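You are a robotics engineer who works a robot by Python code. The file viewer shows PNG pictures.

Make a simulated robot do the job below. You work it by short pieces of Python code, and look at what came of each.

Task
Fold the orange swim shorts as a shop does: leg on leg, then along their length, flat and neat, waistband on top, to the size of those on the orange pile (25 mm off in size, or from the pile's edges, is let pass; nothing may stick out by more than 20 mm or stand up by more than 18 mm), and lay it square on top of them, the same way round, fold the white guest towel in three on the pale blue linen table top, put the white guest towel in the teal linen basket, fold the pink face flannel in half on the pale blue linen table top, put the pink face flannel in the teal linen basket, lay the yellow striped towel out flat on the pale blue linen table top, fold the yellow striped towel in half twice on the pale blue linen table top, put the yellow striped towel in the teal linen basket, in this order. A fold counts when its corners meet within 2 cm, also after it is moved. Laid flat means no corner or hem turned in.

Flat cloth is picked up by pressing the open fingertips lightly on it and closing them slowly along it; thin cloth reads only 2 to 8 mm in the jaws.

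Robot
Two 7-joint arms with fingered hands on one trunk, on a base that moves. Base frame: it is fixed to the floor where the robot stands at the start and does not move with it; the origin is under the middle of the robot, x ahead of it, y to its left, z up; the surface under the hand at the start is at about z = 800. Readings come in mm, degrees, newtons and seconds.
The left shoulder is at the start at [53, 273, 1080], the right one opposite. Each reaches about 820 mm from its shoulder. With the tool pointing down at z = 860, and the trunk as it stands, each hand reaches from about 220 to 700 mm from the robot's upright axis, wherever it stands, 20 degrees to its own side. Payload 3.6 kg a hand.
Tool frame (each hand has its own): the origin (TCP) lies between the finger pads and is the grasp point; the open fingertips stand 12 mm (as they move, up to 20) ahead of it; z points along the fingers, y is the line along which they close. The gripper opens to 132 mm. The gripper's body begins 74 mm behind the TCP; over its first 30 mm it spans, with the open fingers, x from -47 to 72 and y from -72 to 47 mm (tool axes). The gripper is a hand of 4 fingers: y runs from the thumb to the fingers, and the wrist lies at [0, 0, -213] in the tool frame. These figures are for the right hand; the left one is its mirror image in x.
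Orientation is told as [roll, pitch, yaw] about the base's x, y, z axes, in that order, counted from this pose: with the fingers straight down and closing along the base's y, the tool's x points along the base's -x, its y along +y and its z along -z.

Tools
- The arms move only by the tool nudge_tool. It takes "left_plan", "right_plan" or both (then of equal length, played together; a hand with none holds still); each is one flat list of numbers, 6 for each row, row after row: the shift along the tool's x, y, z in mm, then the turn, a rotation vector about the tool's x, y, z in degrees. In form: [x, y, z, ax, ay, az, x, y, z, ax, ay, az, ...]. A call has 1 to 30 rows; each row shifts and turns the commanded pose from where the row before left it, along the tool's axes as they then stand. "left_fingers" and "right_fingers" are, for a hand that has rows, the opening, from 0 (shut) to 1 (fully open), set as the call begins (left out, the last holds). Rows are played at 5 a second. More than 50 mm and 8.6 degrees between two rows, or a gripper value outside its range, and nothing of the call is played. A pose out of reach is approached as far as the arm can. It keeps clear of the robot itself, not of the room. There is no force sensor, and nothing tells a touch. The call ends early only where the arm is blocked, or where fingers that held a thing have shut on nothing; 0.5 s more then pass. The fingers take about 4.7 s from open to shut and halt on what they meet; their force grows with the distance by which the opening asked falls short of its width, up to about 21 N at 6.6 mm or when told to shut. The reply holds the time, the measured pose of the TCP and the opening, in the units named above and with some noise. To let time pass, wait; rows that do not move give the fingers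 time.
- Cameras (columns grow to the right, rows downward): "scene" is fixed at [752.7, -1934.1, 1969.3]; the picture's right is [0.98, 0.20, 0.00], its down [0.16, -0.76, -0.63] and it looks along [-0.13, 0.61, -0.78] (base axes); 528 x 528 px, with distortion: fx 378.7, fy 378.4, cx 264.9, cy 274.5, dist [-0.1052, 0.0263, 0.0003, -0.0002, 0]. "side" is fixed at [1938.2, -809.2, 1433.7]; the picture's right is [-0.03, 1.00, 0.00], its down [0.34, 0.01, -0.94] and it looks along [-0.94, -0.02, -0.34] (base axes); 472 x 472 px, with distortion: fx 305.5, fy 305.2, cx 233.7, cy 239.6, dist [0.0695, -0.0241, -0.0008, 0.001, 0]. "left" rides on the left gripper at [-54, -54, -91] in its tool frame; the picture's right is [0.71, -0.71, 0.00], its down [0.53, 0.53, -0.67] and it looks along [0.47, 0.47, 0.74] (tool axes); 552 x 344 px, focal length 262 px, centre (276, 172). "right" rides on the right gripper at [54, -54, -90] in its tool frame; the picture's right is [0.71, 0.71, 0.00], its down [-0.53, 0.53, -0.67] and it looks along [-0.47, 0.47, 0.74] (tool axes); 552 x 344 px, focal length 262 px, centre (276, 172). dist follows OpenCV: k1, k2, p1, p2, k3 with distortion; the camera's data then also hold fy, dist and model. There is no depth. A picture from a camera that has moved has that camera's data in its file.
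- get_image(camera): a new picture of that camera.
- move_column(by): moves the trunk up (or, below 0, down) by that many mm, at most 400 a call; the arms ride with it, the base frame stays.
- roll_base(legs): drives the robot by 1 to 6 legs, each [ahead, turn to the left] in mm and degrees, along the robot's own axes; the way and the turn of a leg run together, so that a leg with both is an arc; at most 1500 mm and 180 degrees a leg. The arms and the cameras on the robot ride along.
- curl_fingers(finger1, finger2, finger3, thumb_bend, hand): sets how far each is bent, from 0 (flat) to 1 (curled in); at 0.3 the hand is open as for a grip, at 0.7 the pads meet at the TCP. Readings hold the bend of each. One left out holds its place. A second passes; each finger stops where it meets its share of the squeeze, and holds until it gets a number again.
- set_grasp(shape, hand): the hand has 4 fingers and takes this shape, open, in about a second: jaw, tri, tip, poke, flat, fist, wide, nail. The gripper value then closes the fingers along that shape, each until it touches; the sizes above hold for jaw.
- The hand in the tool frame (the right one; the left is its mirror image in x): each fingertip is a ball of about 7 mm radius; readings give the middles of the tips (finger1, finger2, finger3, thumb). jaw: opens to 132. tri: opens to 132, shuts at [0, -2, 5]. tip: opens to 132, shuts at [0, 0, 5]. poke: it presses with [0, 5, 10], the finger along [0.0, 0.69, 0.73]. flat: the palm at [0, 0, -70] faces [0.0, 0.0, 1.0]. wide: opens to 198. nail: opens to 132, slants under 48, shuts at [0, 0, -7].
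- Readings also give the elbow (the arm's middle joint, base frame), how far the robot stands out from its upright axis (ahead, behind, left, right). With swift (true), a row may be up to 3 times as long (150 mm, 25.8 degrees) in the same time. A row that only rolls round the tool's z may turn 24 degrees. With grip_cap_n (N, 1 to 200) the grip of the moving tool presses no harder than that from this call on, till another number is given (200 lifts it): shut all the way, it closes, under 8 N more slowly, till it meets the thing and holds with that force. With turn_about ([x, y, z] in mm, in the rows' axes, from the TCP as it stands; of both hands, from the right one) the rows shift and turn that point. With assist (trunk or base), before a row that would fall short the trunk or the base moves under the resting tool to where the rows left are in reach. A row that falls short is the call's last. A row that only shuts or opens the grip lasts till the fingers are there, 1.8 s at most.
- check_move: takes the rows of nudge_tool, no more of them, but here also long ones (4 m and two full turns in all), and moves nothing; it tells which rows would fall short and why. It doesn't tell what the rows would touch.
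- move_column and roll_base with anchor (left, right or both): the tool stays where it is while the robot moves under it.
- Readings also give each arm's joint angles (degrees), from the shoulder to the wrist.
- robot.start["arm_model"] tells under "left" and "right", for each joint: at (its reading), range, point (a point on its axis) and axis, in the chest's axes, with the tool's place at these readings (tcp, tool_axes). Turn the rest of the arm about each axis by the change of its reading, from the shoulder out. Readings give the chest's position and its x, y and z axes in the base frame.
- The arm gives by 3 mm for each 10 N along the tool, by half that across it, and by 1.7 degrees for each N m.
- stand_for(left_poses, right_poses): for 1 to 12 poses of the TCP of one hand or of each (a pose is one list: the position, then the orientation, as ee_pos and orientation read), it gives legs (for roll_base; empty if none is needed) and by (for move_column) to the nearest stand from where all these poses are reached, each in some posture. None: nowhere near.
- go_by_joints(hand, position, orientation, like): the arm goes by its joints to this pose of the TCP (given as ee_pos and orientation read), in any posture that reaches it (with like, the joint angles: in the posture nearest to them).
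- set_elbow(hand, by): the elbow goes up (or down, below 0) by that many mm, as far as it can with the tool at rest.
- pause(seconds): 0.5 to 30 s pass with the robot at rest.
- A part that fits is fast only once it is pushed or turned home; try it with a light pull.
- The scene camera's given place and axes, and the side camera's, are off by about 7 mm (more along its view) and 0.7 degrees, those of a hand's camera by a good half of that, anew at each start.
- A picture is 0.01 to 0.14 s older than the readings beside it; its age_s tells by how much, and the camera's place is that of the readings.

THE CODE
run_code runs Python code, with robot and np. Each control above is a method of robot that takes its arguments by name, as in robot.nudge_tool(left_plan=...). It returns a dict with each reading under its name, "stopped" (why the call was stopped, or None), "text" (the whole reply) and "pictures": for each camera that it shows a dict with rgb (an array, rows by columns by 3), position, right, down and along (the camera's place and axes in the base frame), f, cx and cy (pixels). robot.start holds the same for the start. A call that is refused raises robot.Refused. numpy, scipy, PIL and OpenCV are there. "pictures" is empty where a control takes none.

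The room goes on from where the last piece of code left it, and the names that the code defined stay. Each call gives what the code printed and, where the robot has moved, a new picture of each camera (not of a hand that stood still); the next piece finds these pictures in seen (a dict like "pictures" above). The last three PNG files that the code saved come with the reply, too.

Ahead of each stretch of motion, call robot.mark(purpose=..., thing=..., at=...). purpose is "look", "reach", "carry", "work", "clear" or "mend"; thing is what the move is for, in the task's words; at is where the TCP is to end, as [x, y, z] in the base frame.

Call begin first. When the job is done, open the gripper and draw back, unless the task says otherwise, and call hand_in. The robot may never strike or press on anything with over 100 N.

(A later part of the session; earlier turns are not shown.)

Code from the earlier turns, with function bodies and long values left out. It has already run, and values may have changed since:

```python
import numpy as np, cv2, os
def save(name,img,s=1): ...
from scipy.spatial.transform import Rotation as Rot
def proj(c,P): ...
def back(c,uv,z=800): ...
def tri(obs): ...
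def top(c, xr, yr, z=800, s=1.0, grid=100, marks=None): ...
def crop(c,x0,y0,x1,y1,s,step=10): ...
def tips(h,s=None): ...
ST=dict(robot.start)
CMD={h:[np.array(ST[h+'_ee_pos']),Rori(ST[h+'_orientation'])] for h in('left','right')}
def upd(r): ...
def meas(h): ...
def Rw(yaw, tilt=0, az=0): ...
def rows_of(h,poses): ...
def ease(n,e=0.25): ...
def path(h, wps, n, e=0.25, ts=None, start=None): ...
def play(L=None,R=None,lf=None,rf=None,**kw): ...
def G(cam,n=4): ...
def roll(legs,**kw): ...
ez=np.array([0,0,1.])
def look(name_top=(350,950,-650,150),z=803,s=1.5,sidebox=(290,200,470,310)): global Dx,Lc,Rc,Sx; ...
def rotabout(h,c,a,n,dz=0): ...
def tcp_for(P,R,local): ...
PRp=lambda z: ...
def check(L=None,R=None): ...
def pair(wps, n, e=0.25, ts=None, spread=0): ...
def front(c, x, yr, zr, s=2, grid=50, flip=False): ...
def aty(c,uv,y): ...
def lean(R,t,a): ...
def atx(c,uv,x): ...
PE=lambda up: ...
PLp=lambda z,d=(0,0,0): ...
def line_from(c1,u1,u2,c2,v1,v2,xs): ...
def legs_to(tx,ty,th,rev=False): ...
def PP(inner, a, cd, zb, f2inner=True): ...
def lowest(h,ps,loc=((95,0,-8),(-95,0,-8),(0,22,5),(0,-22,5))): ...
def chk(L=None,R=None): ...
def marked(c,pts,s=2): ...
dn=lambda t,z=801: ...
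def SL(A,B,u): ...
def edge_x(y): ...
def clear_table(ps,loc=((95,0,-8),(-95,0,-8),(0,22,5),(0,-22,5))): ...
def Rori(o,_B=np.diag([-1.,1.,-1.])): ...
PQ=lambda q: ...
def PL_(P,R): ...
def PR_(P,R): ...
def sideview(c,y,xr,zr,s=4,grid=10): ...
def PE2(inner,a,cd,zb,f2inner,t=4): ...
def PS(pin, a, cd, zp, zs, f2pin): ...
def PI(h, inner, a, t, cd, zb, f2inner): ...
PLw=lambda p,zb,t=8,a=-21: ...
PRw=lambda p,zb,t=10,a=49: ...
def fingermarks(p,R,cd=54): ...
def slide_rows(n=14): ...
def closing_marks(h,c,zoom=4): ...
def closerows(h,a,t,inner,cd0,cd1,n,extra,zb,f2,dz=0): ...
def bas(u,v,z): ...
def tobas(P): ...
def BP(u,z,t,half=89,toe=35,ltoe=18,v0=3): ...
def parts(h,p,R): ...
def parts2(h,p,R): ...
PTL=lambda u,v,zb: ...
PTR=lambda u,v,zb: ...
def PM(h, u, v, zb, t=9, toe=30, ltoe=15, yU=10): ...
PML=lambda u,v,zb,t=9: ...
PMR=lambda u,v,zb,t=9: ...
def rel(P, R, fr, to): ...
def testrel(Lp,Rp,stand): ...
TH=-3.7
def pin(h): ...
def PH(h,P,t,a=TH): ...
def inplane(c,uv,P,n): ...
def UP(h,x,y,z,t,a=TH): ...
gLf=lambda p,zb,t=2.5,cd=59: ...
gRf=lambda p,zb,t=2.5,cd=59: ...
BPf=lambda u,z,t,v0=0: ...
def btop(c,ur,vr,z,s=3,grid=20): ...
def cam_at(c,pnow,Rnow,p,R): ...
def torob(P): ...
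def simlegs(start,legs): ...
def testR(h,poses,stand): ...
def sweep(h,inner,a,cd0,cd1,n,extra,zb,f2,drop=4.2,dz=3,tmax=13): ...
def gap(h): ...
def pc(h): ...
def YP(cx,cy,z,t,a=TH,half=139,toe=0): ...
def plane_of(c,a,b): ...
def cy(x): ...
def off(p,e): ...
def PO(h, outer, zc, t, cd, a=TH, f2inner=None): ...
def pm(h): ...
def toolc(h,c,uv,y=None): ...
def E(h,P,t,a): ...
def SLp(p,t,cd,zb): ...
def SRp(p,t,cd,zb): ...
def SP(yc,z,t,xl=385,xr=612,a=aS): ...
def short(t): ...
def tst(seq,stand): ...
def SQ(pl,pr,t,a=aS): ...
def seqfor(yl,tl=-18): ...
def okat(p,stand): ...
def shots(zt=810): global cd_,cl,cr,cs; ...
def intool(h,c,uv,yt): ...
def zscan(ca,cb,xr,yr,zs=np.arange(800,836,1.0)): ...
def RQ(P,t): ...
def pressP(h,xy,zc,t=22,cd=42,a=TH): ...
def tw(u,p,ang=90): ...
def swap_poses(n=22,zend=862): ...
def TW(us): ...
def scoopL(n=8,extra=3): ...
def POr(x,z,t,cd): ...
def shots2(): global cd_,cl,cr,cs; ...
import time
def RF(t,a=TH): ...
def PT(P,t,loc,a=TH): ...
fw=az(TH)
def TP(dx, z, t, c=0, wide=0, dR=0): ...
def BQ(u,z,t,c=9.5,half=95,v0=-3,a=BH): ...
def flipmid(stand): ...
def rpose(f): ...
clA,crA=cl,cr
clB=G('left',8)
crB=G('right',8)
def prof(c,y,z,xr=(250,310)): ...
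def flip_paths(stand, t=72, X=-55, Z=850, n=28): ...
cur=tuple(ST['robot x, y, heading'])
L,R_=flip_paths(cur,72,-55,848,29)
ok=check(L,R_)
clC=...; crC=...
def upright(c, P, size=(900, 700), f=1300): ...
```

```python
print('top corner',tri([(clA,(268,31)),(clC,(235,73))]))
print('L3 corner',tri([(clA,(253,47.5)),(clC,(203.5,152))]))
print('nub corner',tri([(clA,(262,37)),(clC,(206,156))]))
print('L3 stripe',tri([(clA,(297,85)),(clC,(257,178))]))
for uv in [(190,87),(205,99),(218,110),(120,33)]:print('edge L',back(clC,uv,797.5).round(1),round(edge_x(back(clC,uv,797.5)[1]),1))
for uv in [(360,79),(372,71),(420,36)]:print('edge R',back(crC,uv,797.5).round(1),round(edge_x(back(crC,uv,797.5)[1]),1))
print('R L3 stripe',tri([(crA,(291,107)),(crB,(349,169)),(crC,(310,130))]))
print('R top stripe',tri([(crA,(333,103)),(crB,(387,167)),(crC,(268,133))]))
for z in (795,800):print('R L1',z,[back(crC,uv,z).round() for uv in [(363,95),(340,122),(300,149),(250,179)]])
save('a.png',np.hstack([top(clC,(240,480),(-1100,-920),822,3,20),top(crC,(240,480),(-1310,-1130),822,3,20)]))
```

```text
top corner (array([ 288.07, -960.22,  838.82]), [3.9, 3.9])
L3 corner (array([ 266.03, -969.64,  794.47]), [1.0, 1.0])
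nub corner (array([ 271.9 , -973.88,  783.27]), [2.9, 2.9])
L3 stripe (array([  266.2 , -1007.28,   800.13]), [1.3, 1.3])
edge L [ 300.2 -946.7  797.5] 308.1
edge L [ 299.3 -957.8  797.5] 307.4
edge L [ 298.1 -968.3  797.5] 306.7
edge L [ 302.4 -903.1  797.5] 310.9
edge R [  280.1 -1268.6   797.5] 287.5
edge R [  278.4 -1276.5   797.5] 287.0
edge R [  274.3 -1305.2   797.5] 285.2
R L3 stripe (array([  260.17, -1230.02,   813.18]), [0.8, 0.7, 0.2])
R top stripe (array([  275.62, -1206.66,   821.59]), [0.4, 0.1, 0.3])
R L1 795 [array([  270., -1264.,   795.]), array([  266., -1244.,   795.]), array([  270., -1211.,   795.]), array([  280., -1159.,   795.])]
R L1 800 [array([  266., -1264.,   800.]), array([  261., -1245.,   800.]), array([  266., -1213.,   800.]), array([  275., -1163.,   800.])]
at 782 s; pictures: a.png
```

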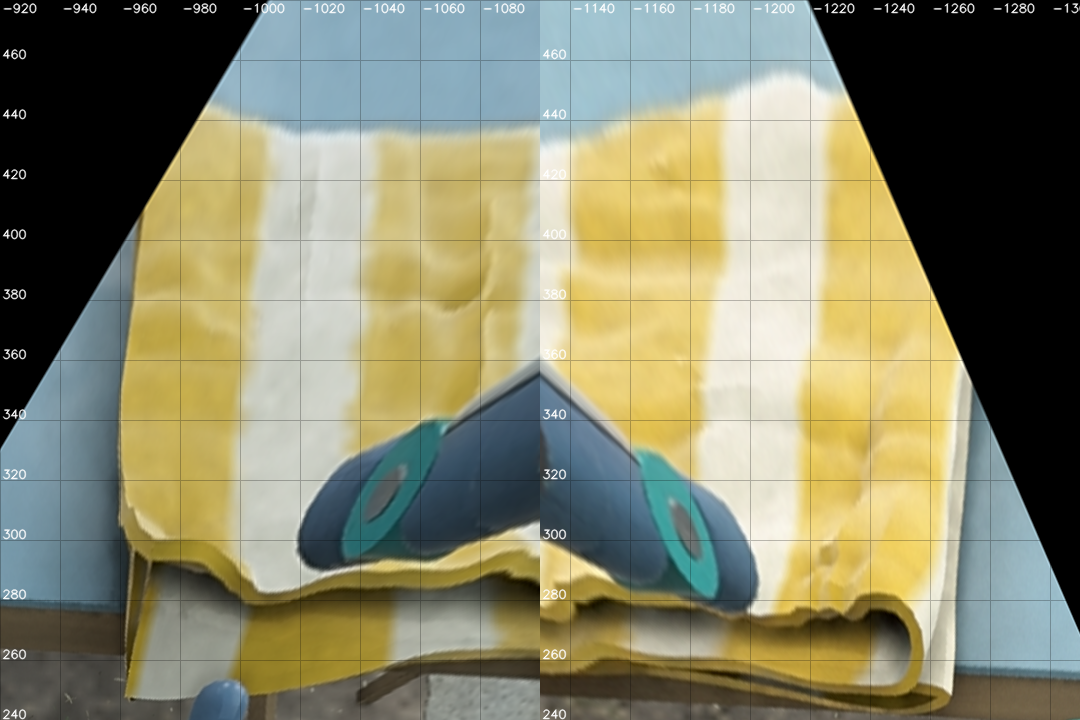

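```python
def epi(c1,uv,c2,zs,x0,y0,x1,y1,s,im=None,col=(255,0,0)):
    if im is None:im=crop(c2,x0,y0,x1,y1,s,10)
    for z in zs:
        P=back(c1,uv,z);q=proj(c2,P);p=(int((q[0]-x0+.5)*s),int((q[1]-y0+.5)*s))
        cv2.circle(im,p,3,col,-1);cv2.putText(im,str(z),(p[0]+5,p[1]),0,.4,col,1,cv2.LINE_AA)
    return im
im=epi(clA,(268,31),clC,range(810,845,4),190,50,290,190,9)
im=epi(clA,(273,2),clC,range(810,845,4),190,50,290,190,9,im,(0,0,255))
im=epi(clA,(253,47.5),clC,range(786,806,4),190,50,290,190,9,im,(0,255,0))
im=epi(clA,(262,37),clC,range(778,812,4),190,50,290,190,9,im,(255,0,255))
im=epi(clA,(311,74),clC,range(810,835,4),190,50,290,190,9,im,(0,255,255))
save('a.png',im)
for uv in [(238,93),(236,85),(240,96)]:print(tri([(clA,(268,31)),(clC,uv)]))
# L3 hem profile and L1 hem profile in planes of constant y
for nm,y,pts in [('L3',-968,[(204,152),(213,139),(225,122),(232,110),(239,99)]),('L1',-972,[(206,156),(210,138),(215,123),(222,108),(228,98),(233,89)])]:
    for uv in pts:
        d=back(clC,uv,800)-clC['position'];print(nm,uv,[(clC['position']+d*(yy-clC['position'][1])/d[1]).round(1) for yy in (y+3,y,y-3)])
```

```text
(array([ 286.21, -964.81,  830.89]), [0.5, 0.5])
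(array([ 286.99, -962.8 ,  833.79]), [2.1, 2.1])
(array([ 285.92, -965.76,  830.34]), [0.4, 0.4])
L3 (204, 152) [array([ 254.3, -965. ,  812.5]), array([ 260.3, -968. ,  803.4]), array([ 266.2, -971. ,  794.3])]
L3 (213, 139) [array([ 260.4, -965. ,  818.3]), array([ 266.8, -968. ,  809.6]), array([ 273.3, -971. ,  800.9])]
L3 (225, 122) [array([ 268.1, -965. ,  826. ]), array([ 275.1, -968. ,  817.9]), array([ 282.2, -971. ,  809.9])]
L3 (232, 110) [array([ 274.7, -965. ,  829.4]), array([ 282.2, -968. ,  821.6]), array([ 289.8, -971. ,  813.9])]
L3 (239, 99) [array([ 280.3, -965. ,  833.4]), array([ 288.3, -968. ,  825.9]), array([ 296.3, -971. ,  818.4])]
L1 (206, 156) [array([ 257. , -969. ,  806.1]), array([ 262.5, -972. ,  797.4]), array([ 268.1, -975. ,  788.6])]
L1 (210, 138) [array([ 272.6, -969. ,  801.1]), array([ 279.2, -972. ,  792. ]), array([ 285.9, -975. ,  783. ])]
L1 (215, 123) [array([ 285.8, -969. ,  799.4]), array([ 293.5, -972. ,  790.2]), array([ 301.1, -975. ,  781. ])]
L1 (222, 108) [array([ 298.1, -969. ,  801.3]), array([ 306.6, -972. ,  792.2]), array([ 315.1, -975. ,  783.2])]
L1 (228, 98) [array([ 304.9, -969. ,  805.1]), array([ 313.9, -972. ,  796.3]), array([ 322.9, -975. ,  787.5])]
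L1 (233, 89) [array([ 311.7, -969. ,  807.8]), array([ 321.2, -972. ,  799.2]), array([ 330.6, -975. ,  790.6])]
at 782 s; pictures: a.png
```

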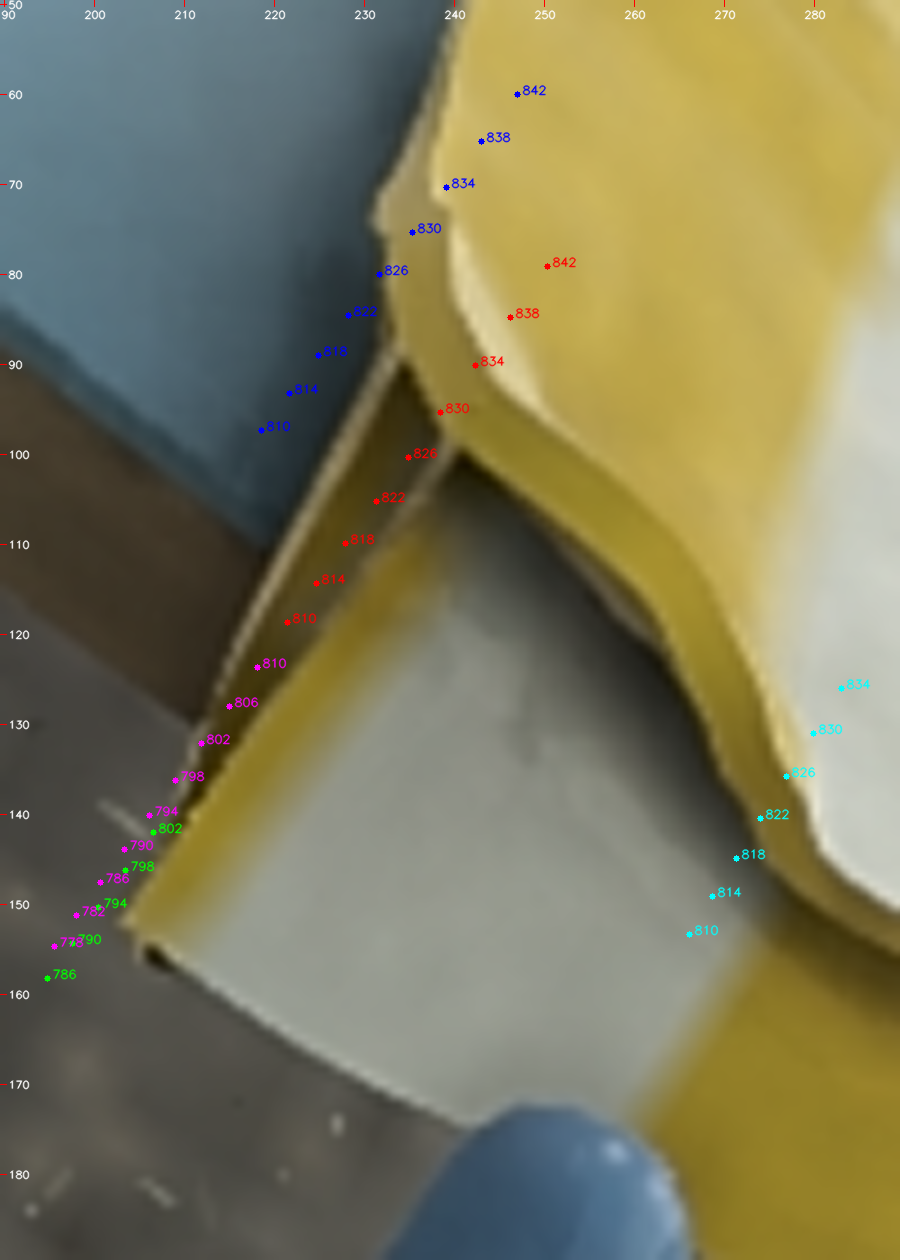

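```python
aP=TH-15
def LB(P,t=72,a=aP,loc=None):
    # left pose by its lower fingertip
    return PT(np.array(P,float),t,np.array(ST['left_fingertips'][1]) if loc is None else loc,a)
loc0=np.array([0.2,19.9,5.3])
w=[LB([243,-996,795],loc=loc0),LB([254,-1000,777],loc=loc0),LB([277,-1000,778],loc=loc0)]
L=path('left',w,11)
L2_=[LB(p,loc=loc0) for p in ([277,-1000,787],[272,-1000,796],[270,-1000,807],[285,-1000,809])]
ok=check(L+L2_);print(ok)
if ok:
    robot.mark(purpose='mend',thing='yellow striped towel',at=[float(v) for v in L[-1][0]])
    upd(robot.curl_fingers(hand='left',thumb_bend=0.38))
    play(L)
    print(tips('left',ST).round(1),ST['left_bend'],ST['left_joint angles'])
    clD=G('left',8)
    save('a.png',cv2.resize(clD['rgb'],None,fx=3,fy=3,interpolation=cv2.INTER_CUBIC))
```

```text
left n 15 max step 15.1 2.5
every row is in reach
True
[[  297.   -902.2   800.6]
 [  276.   -999.2   776.8]
 [  241.1 -1087.2   800.1]
 [  299.5 -1006.5   852.5]] [0.01, 0.62, 0.06, 0.4] [87.0, 23.1, -127.9, 114.7, -2.5, -95.0, -37.6]
at 786 s; pictures: scene, left, side, a.png
```

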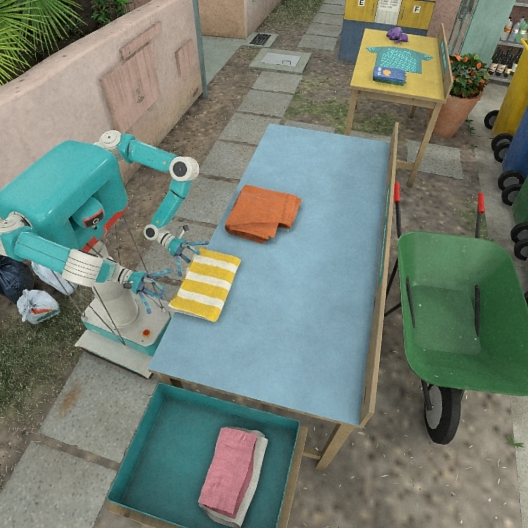

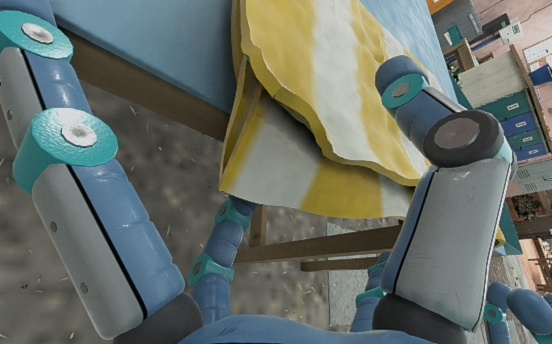

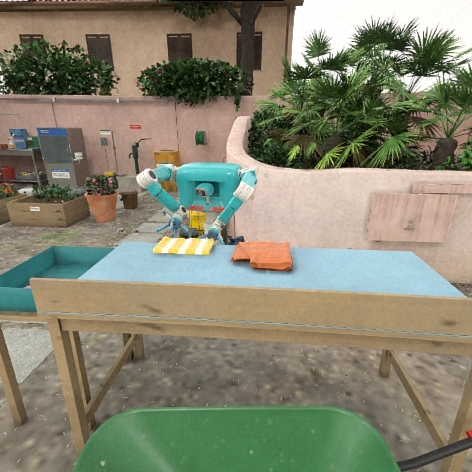

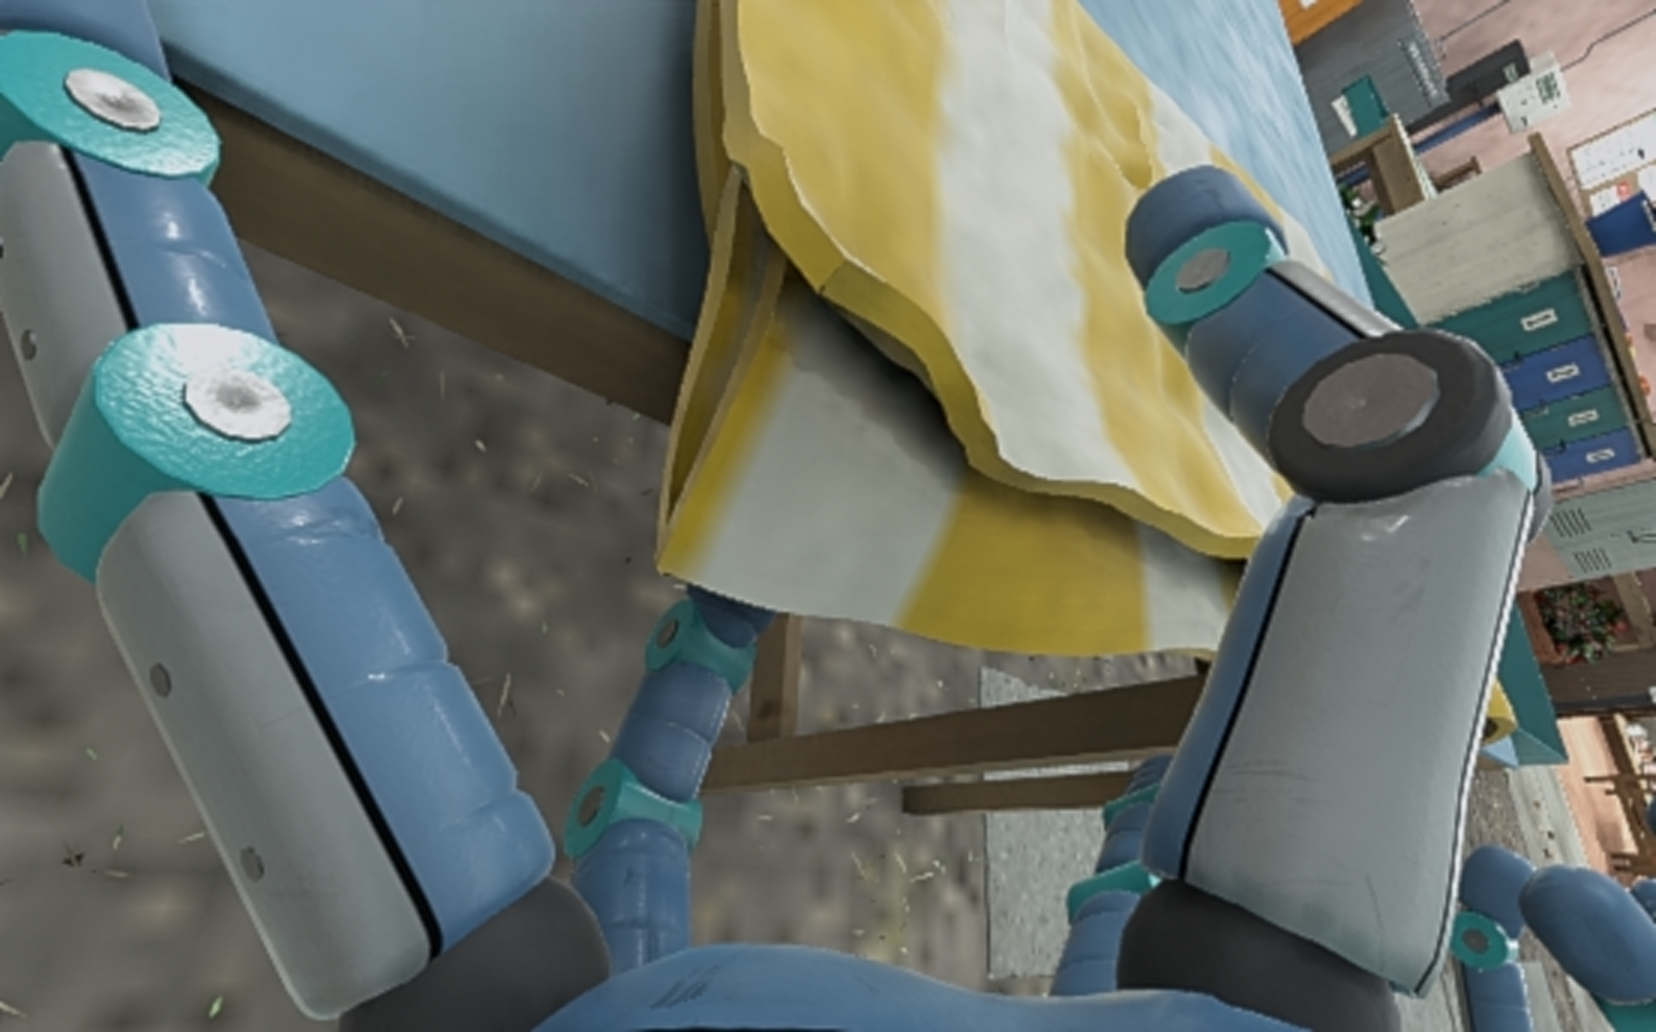

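```python
print('L3 corner',tri([(clA,(253,47.5)),(clC,(203.5,152)),(clD,(219.5,190))]))
print('top corner',tri([(clA,(268,31)),(clC,(240,96)),(clD,(278,92))]))
print('L3 stripe',tri([(clA,(297,85)),(clC,(257,178)),(clD,(299,209))]))
print('L3 stripe2',tri([(clB,(455,62)),(clD,(382,217))]))
print('edge',[back(clD,uv,797.5).round(1) for uv in [(228,113),(150,70)]])
save('a.png',crop(clD,205,0,315,215,6,10))
```

```text
L3 corner (array([ 265.06, -970.16,  794.54]), [1.9, 0.8, 2.0])
top corner (array([ 285.29, -966.34,  830.84]), [1.3, 0.4, 1.6])
L3 stripe (array([  264.44, -1007.79,   800.02]), [2.7, 1.6, 3.3])
L3 stripe2 (array([  263.16, -1053.74,   815.95]), [1.6, 1.6])
edge [array([ 296.1, -970.8,  797.5]), array([ 298.9, -939.3,  797.5])]
at 786 s; pictures: a.png
```

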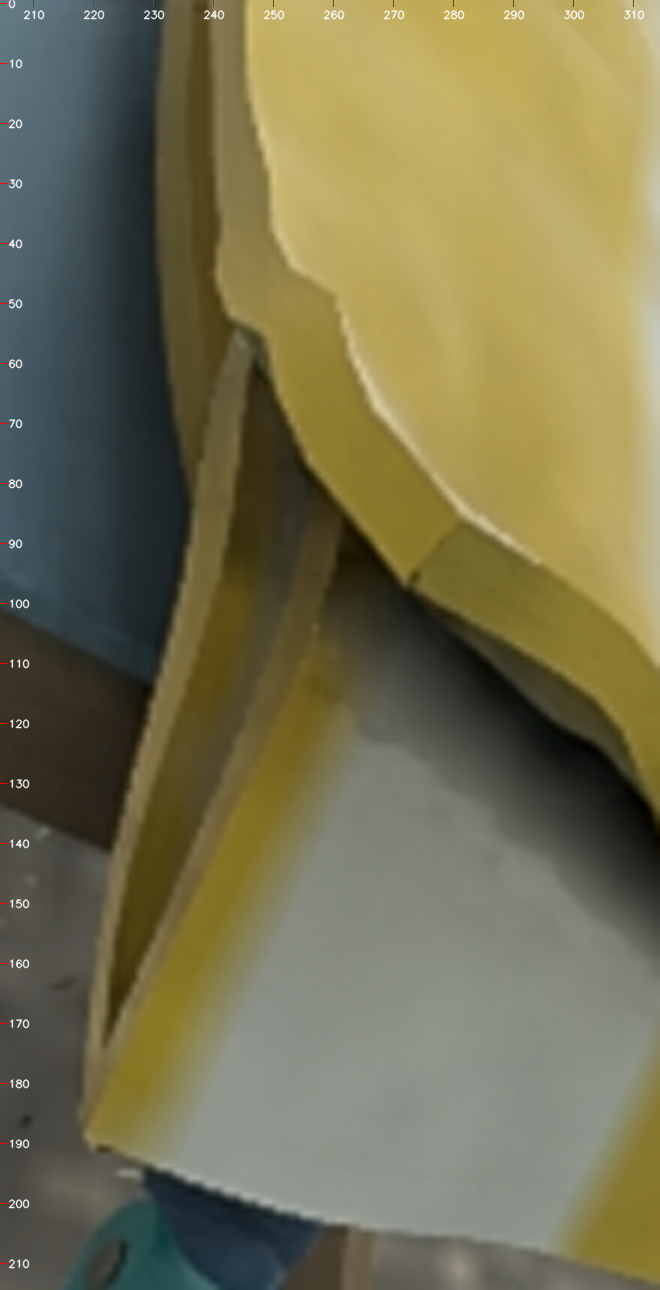

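```python
L=path('left',[LB(p,loc=loc0) for p in ([276,-1000,787],[271.5,-1000,796],[270,-1000,808])],9)
play(L)
print(tips('left',ST).round(1),ST['left_bend'])
clE=G('left',8)
save('a.png',cv2.resize(clE['rgb'],None,fx=3,fy=3,interpolation=cv2.INTER_CUBIC))
```

```text
[[  294.8  -905.8   830.4]
 [  272.1  -999.1   806.5]
 [  236.2 -1086.7   829.8]
 [  295.3 -1006.6   882.2]] [0.05, 0.62, 0.06, 0.4]
at 788 s; pictures: scene, left, side, a.png
```

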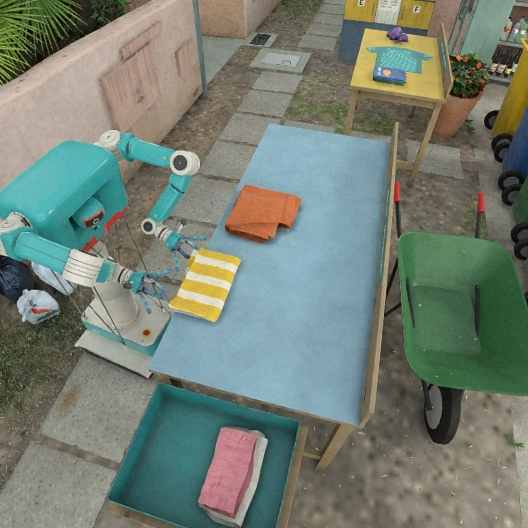

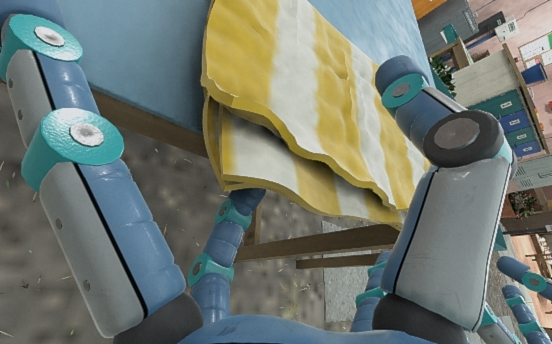

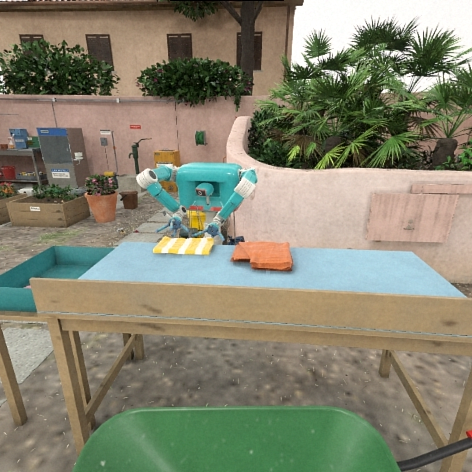

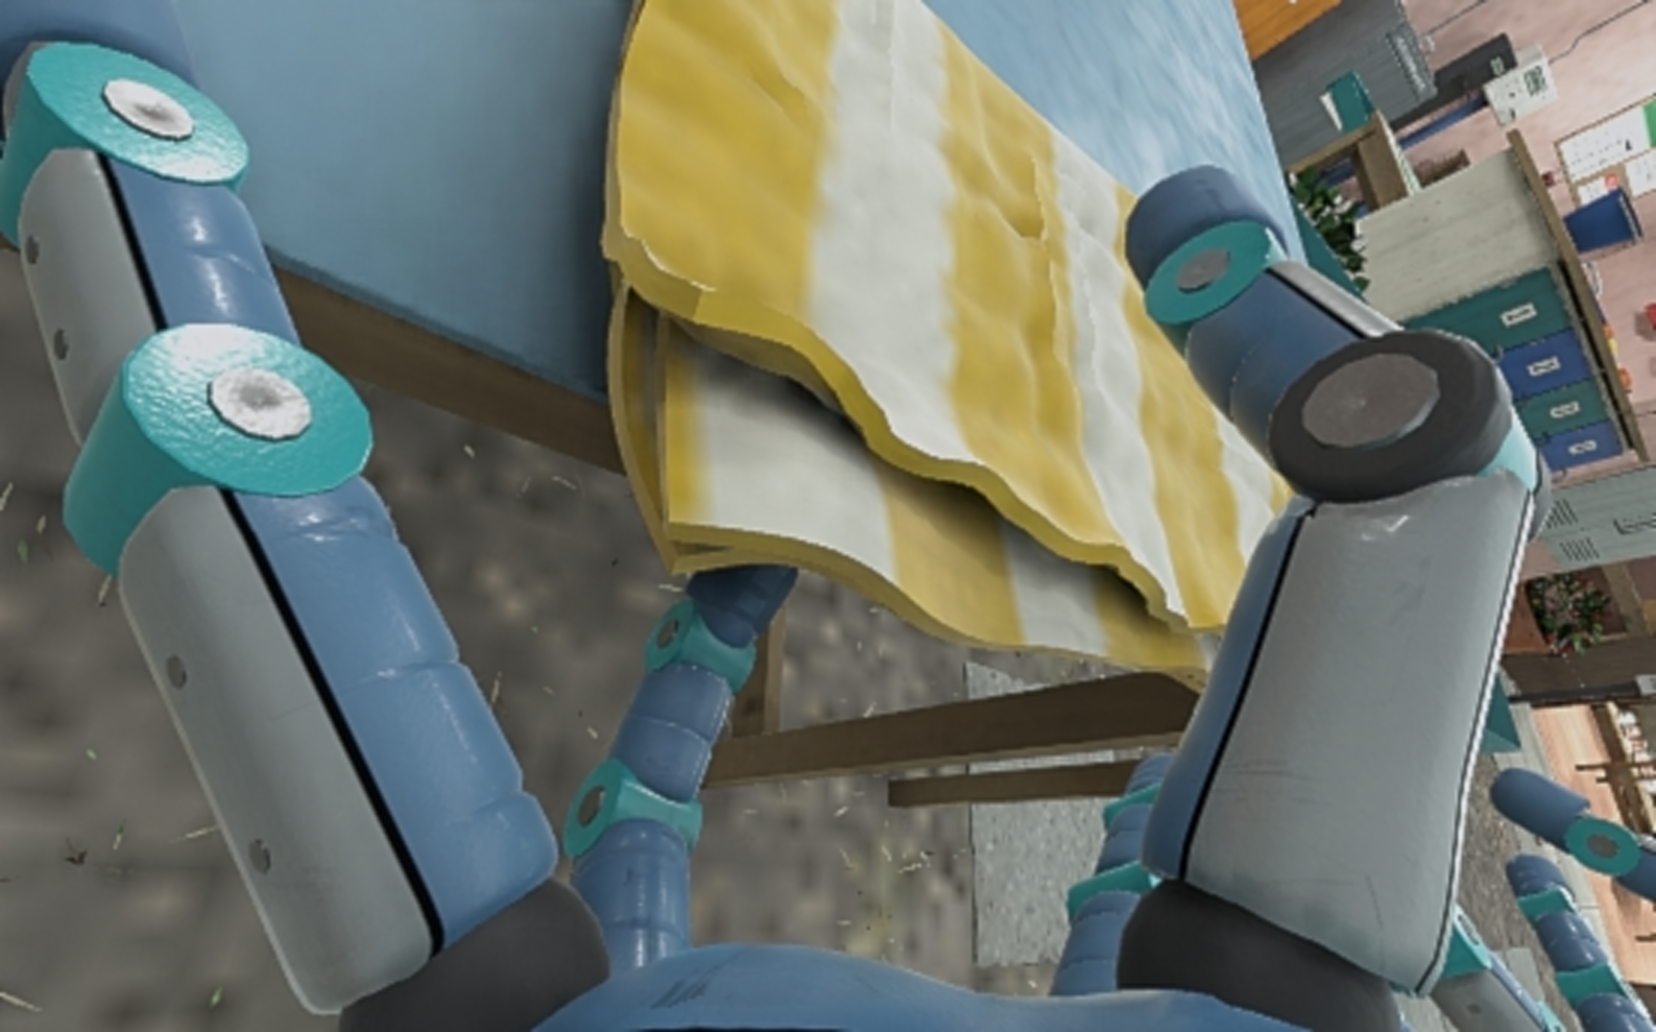

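```python
print(clE['position'])
for nm,uv in [('L3 corner',(222,177)),('L2 corner',(225,189)),('L3 edge',(265,183)),('L3 stripe',(299,196)),('L4 corner',(236,100)),('L4 edge',(297,152)),('L4 stripe',(321,156))]:
    print(nm,[back(clE,uv,z).round(1) for z in (812,818,824,831)])
def rayY(c,uv,y):
    d=back(c,uv,800)-c['position'];return (c['position']+d*(y-c['position'][1])/d[1]).round(1)
print(rayY(clE,(299,196),-1007),rayY(clE,(222,177),-968),rayY(clE,(225,189),-970))
print(tri([(clD,(278,92)),(clE,(236,100))]))
```

```text
[ 228.41 -922.95  907.36]
L3 corner [array([ 270.6, -978.5,  812. ]), array([ 268., -975.,  818.]), array([ 265.3, -971.5,  824. ]), array([ 262.2, -967.4,  831. ])]
L2 corner [array([ 265.5, -980.4,  812. ]), array([ 263.1, -976.8,  818. ]), array([ 260.8, -973.2,  824. ]), array([ 258.1, -968.9,  831. ])]
L3 edge [array([  273.5, -1003.3,   812. ]), array([ 270.7, -998.2,  818. ]), array([ 267.9, -993.2,  824. ]), array([ 264.5, -987.3,  831. ])]
L3 stripe [array([  271.5, -1028.2,   812. ]), array([  268.8, -1021.6,   818. ]), array([  266.1, -1015. ,   824. ]), array([  262.9, -1007.2,   831. ])]
L4 corner [array([ 314.7, -983.8,  812. ]), array([ 309.2, -980. ,  818. ]), array([ 303.8, -976.1,  824. ]), array([ 297.5, -971.7,  831. ])]
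L4 edge [array([  299.2, -1028.5,   812. ]), array([  294.7, -1021.9,   818. ]), array([  290.3, -1015.2,   824. ]), array([  285.1, -1007.5,   831. ])]
L4 stripe [array([  303.8, -1052. ,   812. ]), array([  299.1, -1043.9,   818. ]), array([  294.3, -1035.8,   824. ]), array([  288.8, -1026.3,   831. ])]
[  262.8 -1007.    831.2] [ 262.6 -968.   830.1] [ 258.8 -970.   829.3]
(array([ 312.26, -986.28,  810.29]), [3.8, 3.8])
at 788 s; pictures: none, as the robot has not moved
```

```python
clRef=clE;csRef=G('scene',8);crRef=G('right',6)
upd(robot.curl_fingers(hand='left',thumb_bend=0.85,finger2=0.65))
print(tips('left',ST).round(1),ST['left_bend'],gap('left'))
clF=G('left',8)
save('a.png',cv2.resize(clF['rgb'],None,fx=3,fy=3,interpolation=cv2.INTER_CUBIC))
```

```text
[[  294.8  -905.9   830.2]
 [  273.5  -999.8   810.9]
 [  235.3 -1086.9   829.3]
 [  273.8  -999.6   831.7]] [0.05, 0.64, 0.06, 0.67] 20.8
at 790 s; pictures: scene, left, side, a.png
```

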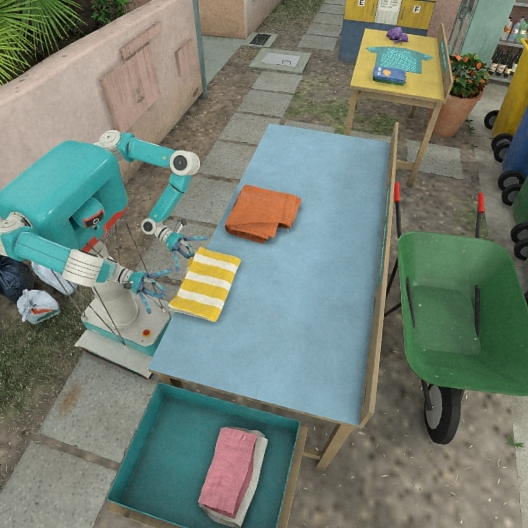

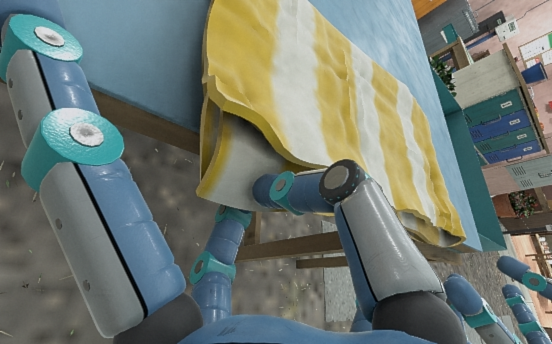

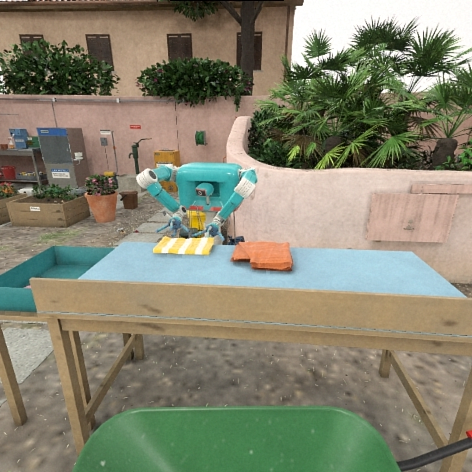

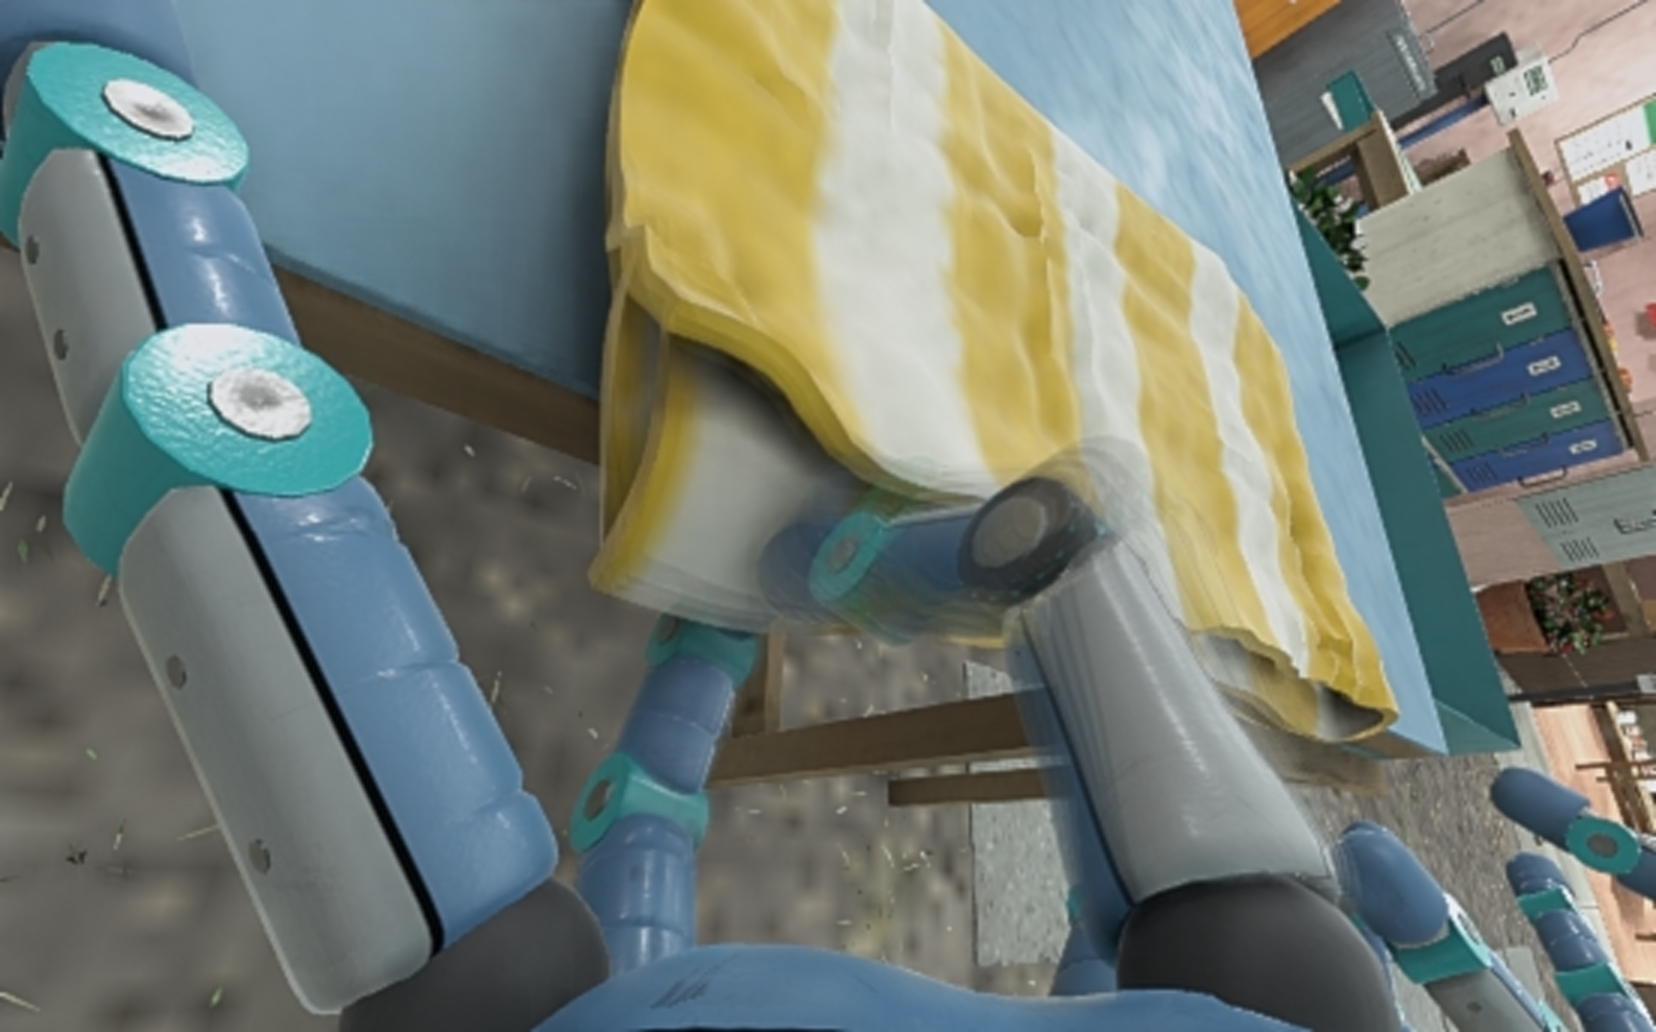

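```python
r=robot.get_image(camera='left');print([k for k in r.keys()]);upd(r)
print(tips('left',ST).round(1),ST['left_bend'],gap('left'),ST['left_fingertips'])
clF=G('left',8)
save('a.png',cv2.resize(clF['rgb'],None,fx=3,fy=3,interpolation=cv2.INTER_CUBIC))
crF=G('right',6)
save('b.png',cv2.resize(crF['rgb'],None,fx=3,fy=3,interpolation=cv2.INTER_CUBIC))
```

```text
['stopped', 'text', 'taken', 'pictures']
[[  294.8  -905.9   830.2]
 [  273.5  -999.8   810.9]
 [  235.3 -1086.9   829.3]
 [  273.8  -999.6   831.7]] [0.05, 0.64, 0.06, 0.67] 20.8 [[-95.5, -0.2, -9.8], [0.3, 15.1, 5.3], [95.0, 0.3, -8.6], [0.0, -4.7, -1.0]]
at 790 s; pictures: a.png, b.png
```

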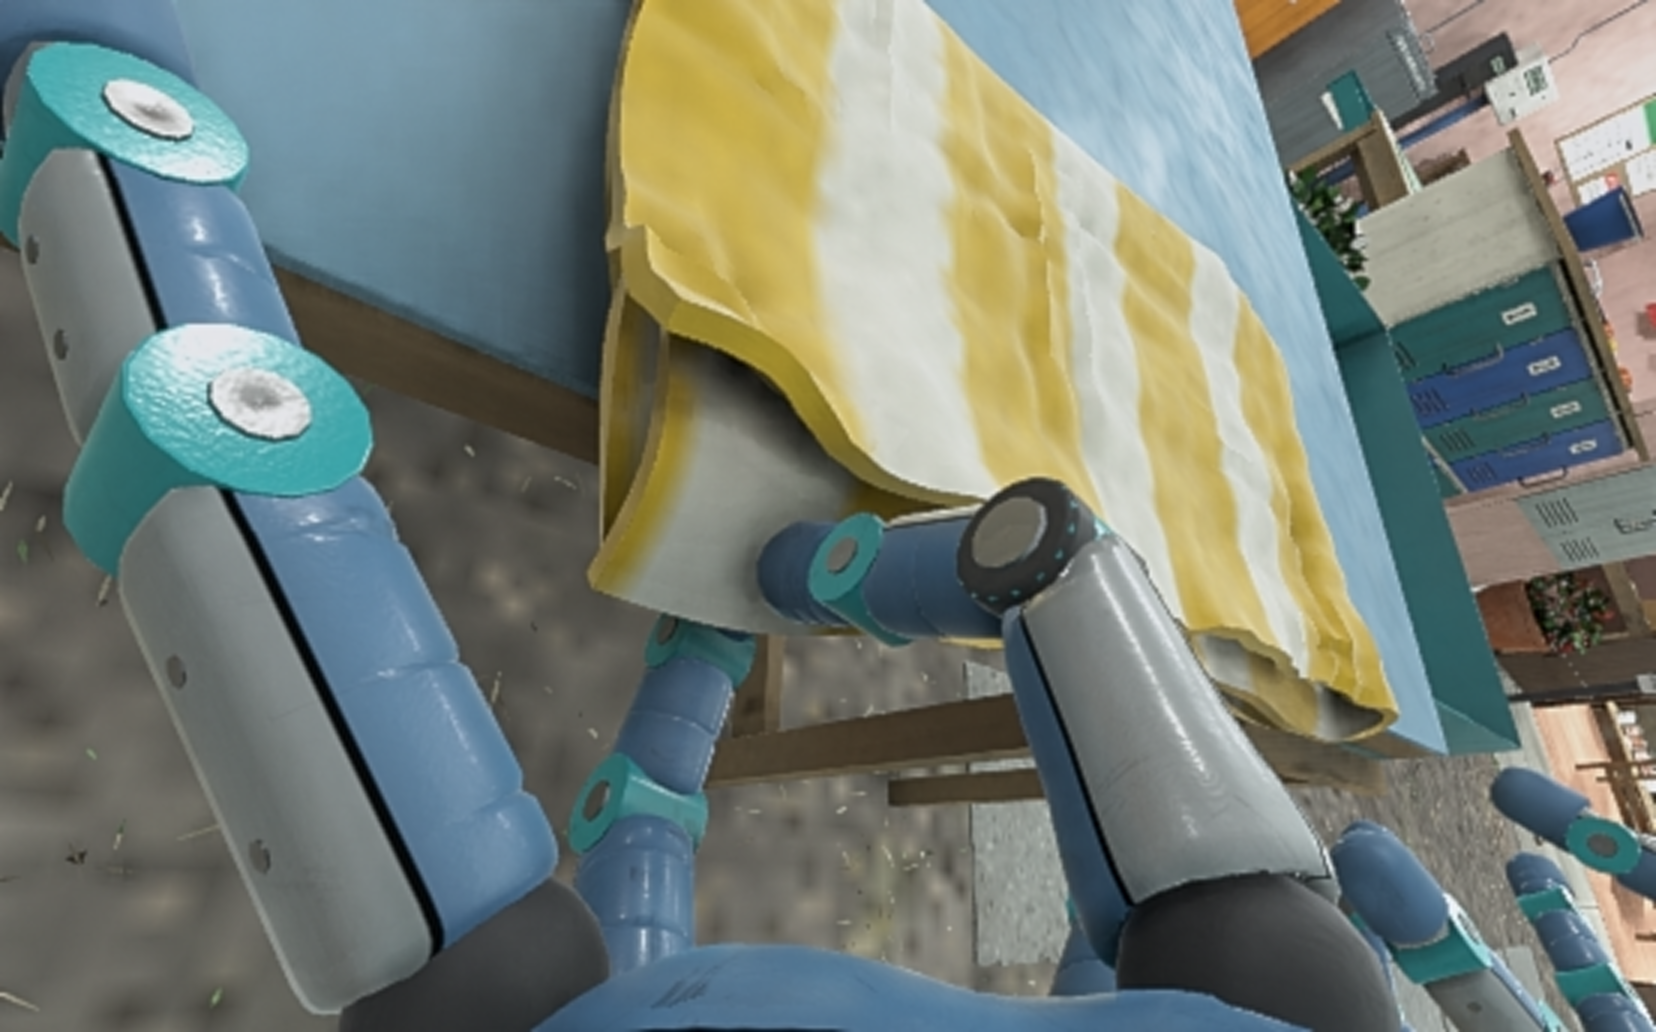

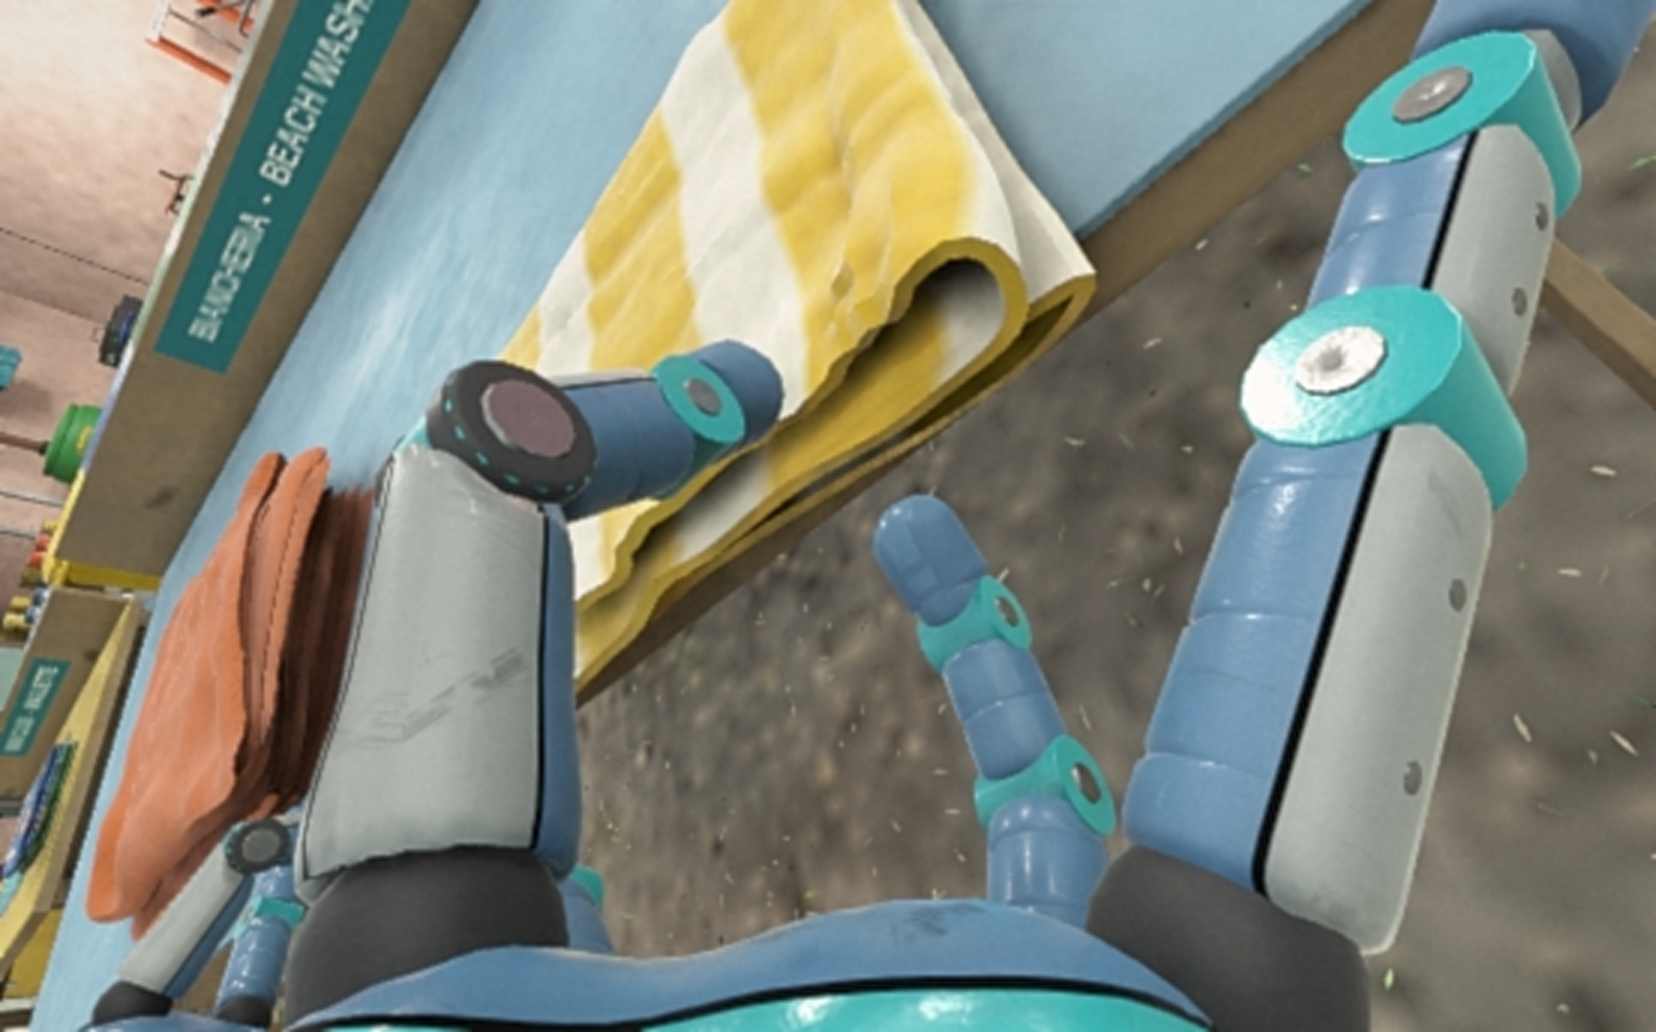

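```python
p,R=CMD['left']
robot.mark(purpose='mend',thing='yellow striped towel',at=[float(v) for v in p+fw*13])
L=path('left',[(p+fw*13+np.array([0,1.5,-1]),R)],8)
play(L)
print(tips('left',ST).round(1),ST['left_bend'],gap('left'),ST['left_fingertips'])
time.sleep(0.4)
clG=G('left',6);csG=G('scene',8);cdG=G('side',8)
save('a.png',cv2.resize(clG['rgb'],None,fx=3,fy=3,interpolation=cv2.INTER_CUBIC))
save('b.png',np.hstack([top(clF,(250,420),(-1120,-940),826,4,10),top(clG,(250,420),(-1120,-940),826,4,10)]))
save('c.png',np.hstack([top(csRef,(240,500),(-1300,-930),815,2.4,20),top(csG,(240,500),(-1300,-930),815,2.4,20)]))
```

```text
[[  307.4  -905.2   829.7]
 [  285.6  -998.7   803.6]
 [  247.6 -1086.1   828.8]
 [  275.   -995.    818.3]] [0.05, 0.6, 0.06, 0.84] 18.6 [[-95.5, -0.2, -9.8], [0.0, 21.7, 7.1], [95.0, 0.3, -8.6], [-0.1, 11.2, -8.2]]
at 792 s; pictures: scene, left, side, a.png, b.png, c.png
```

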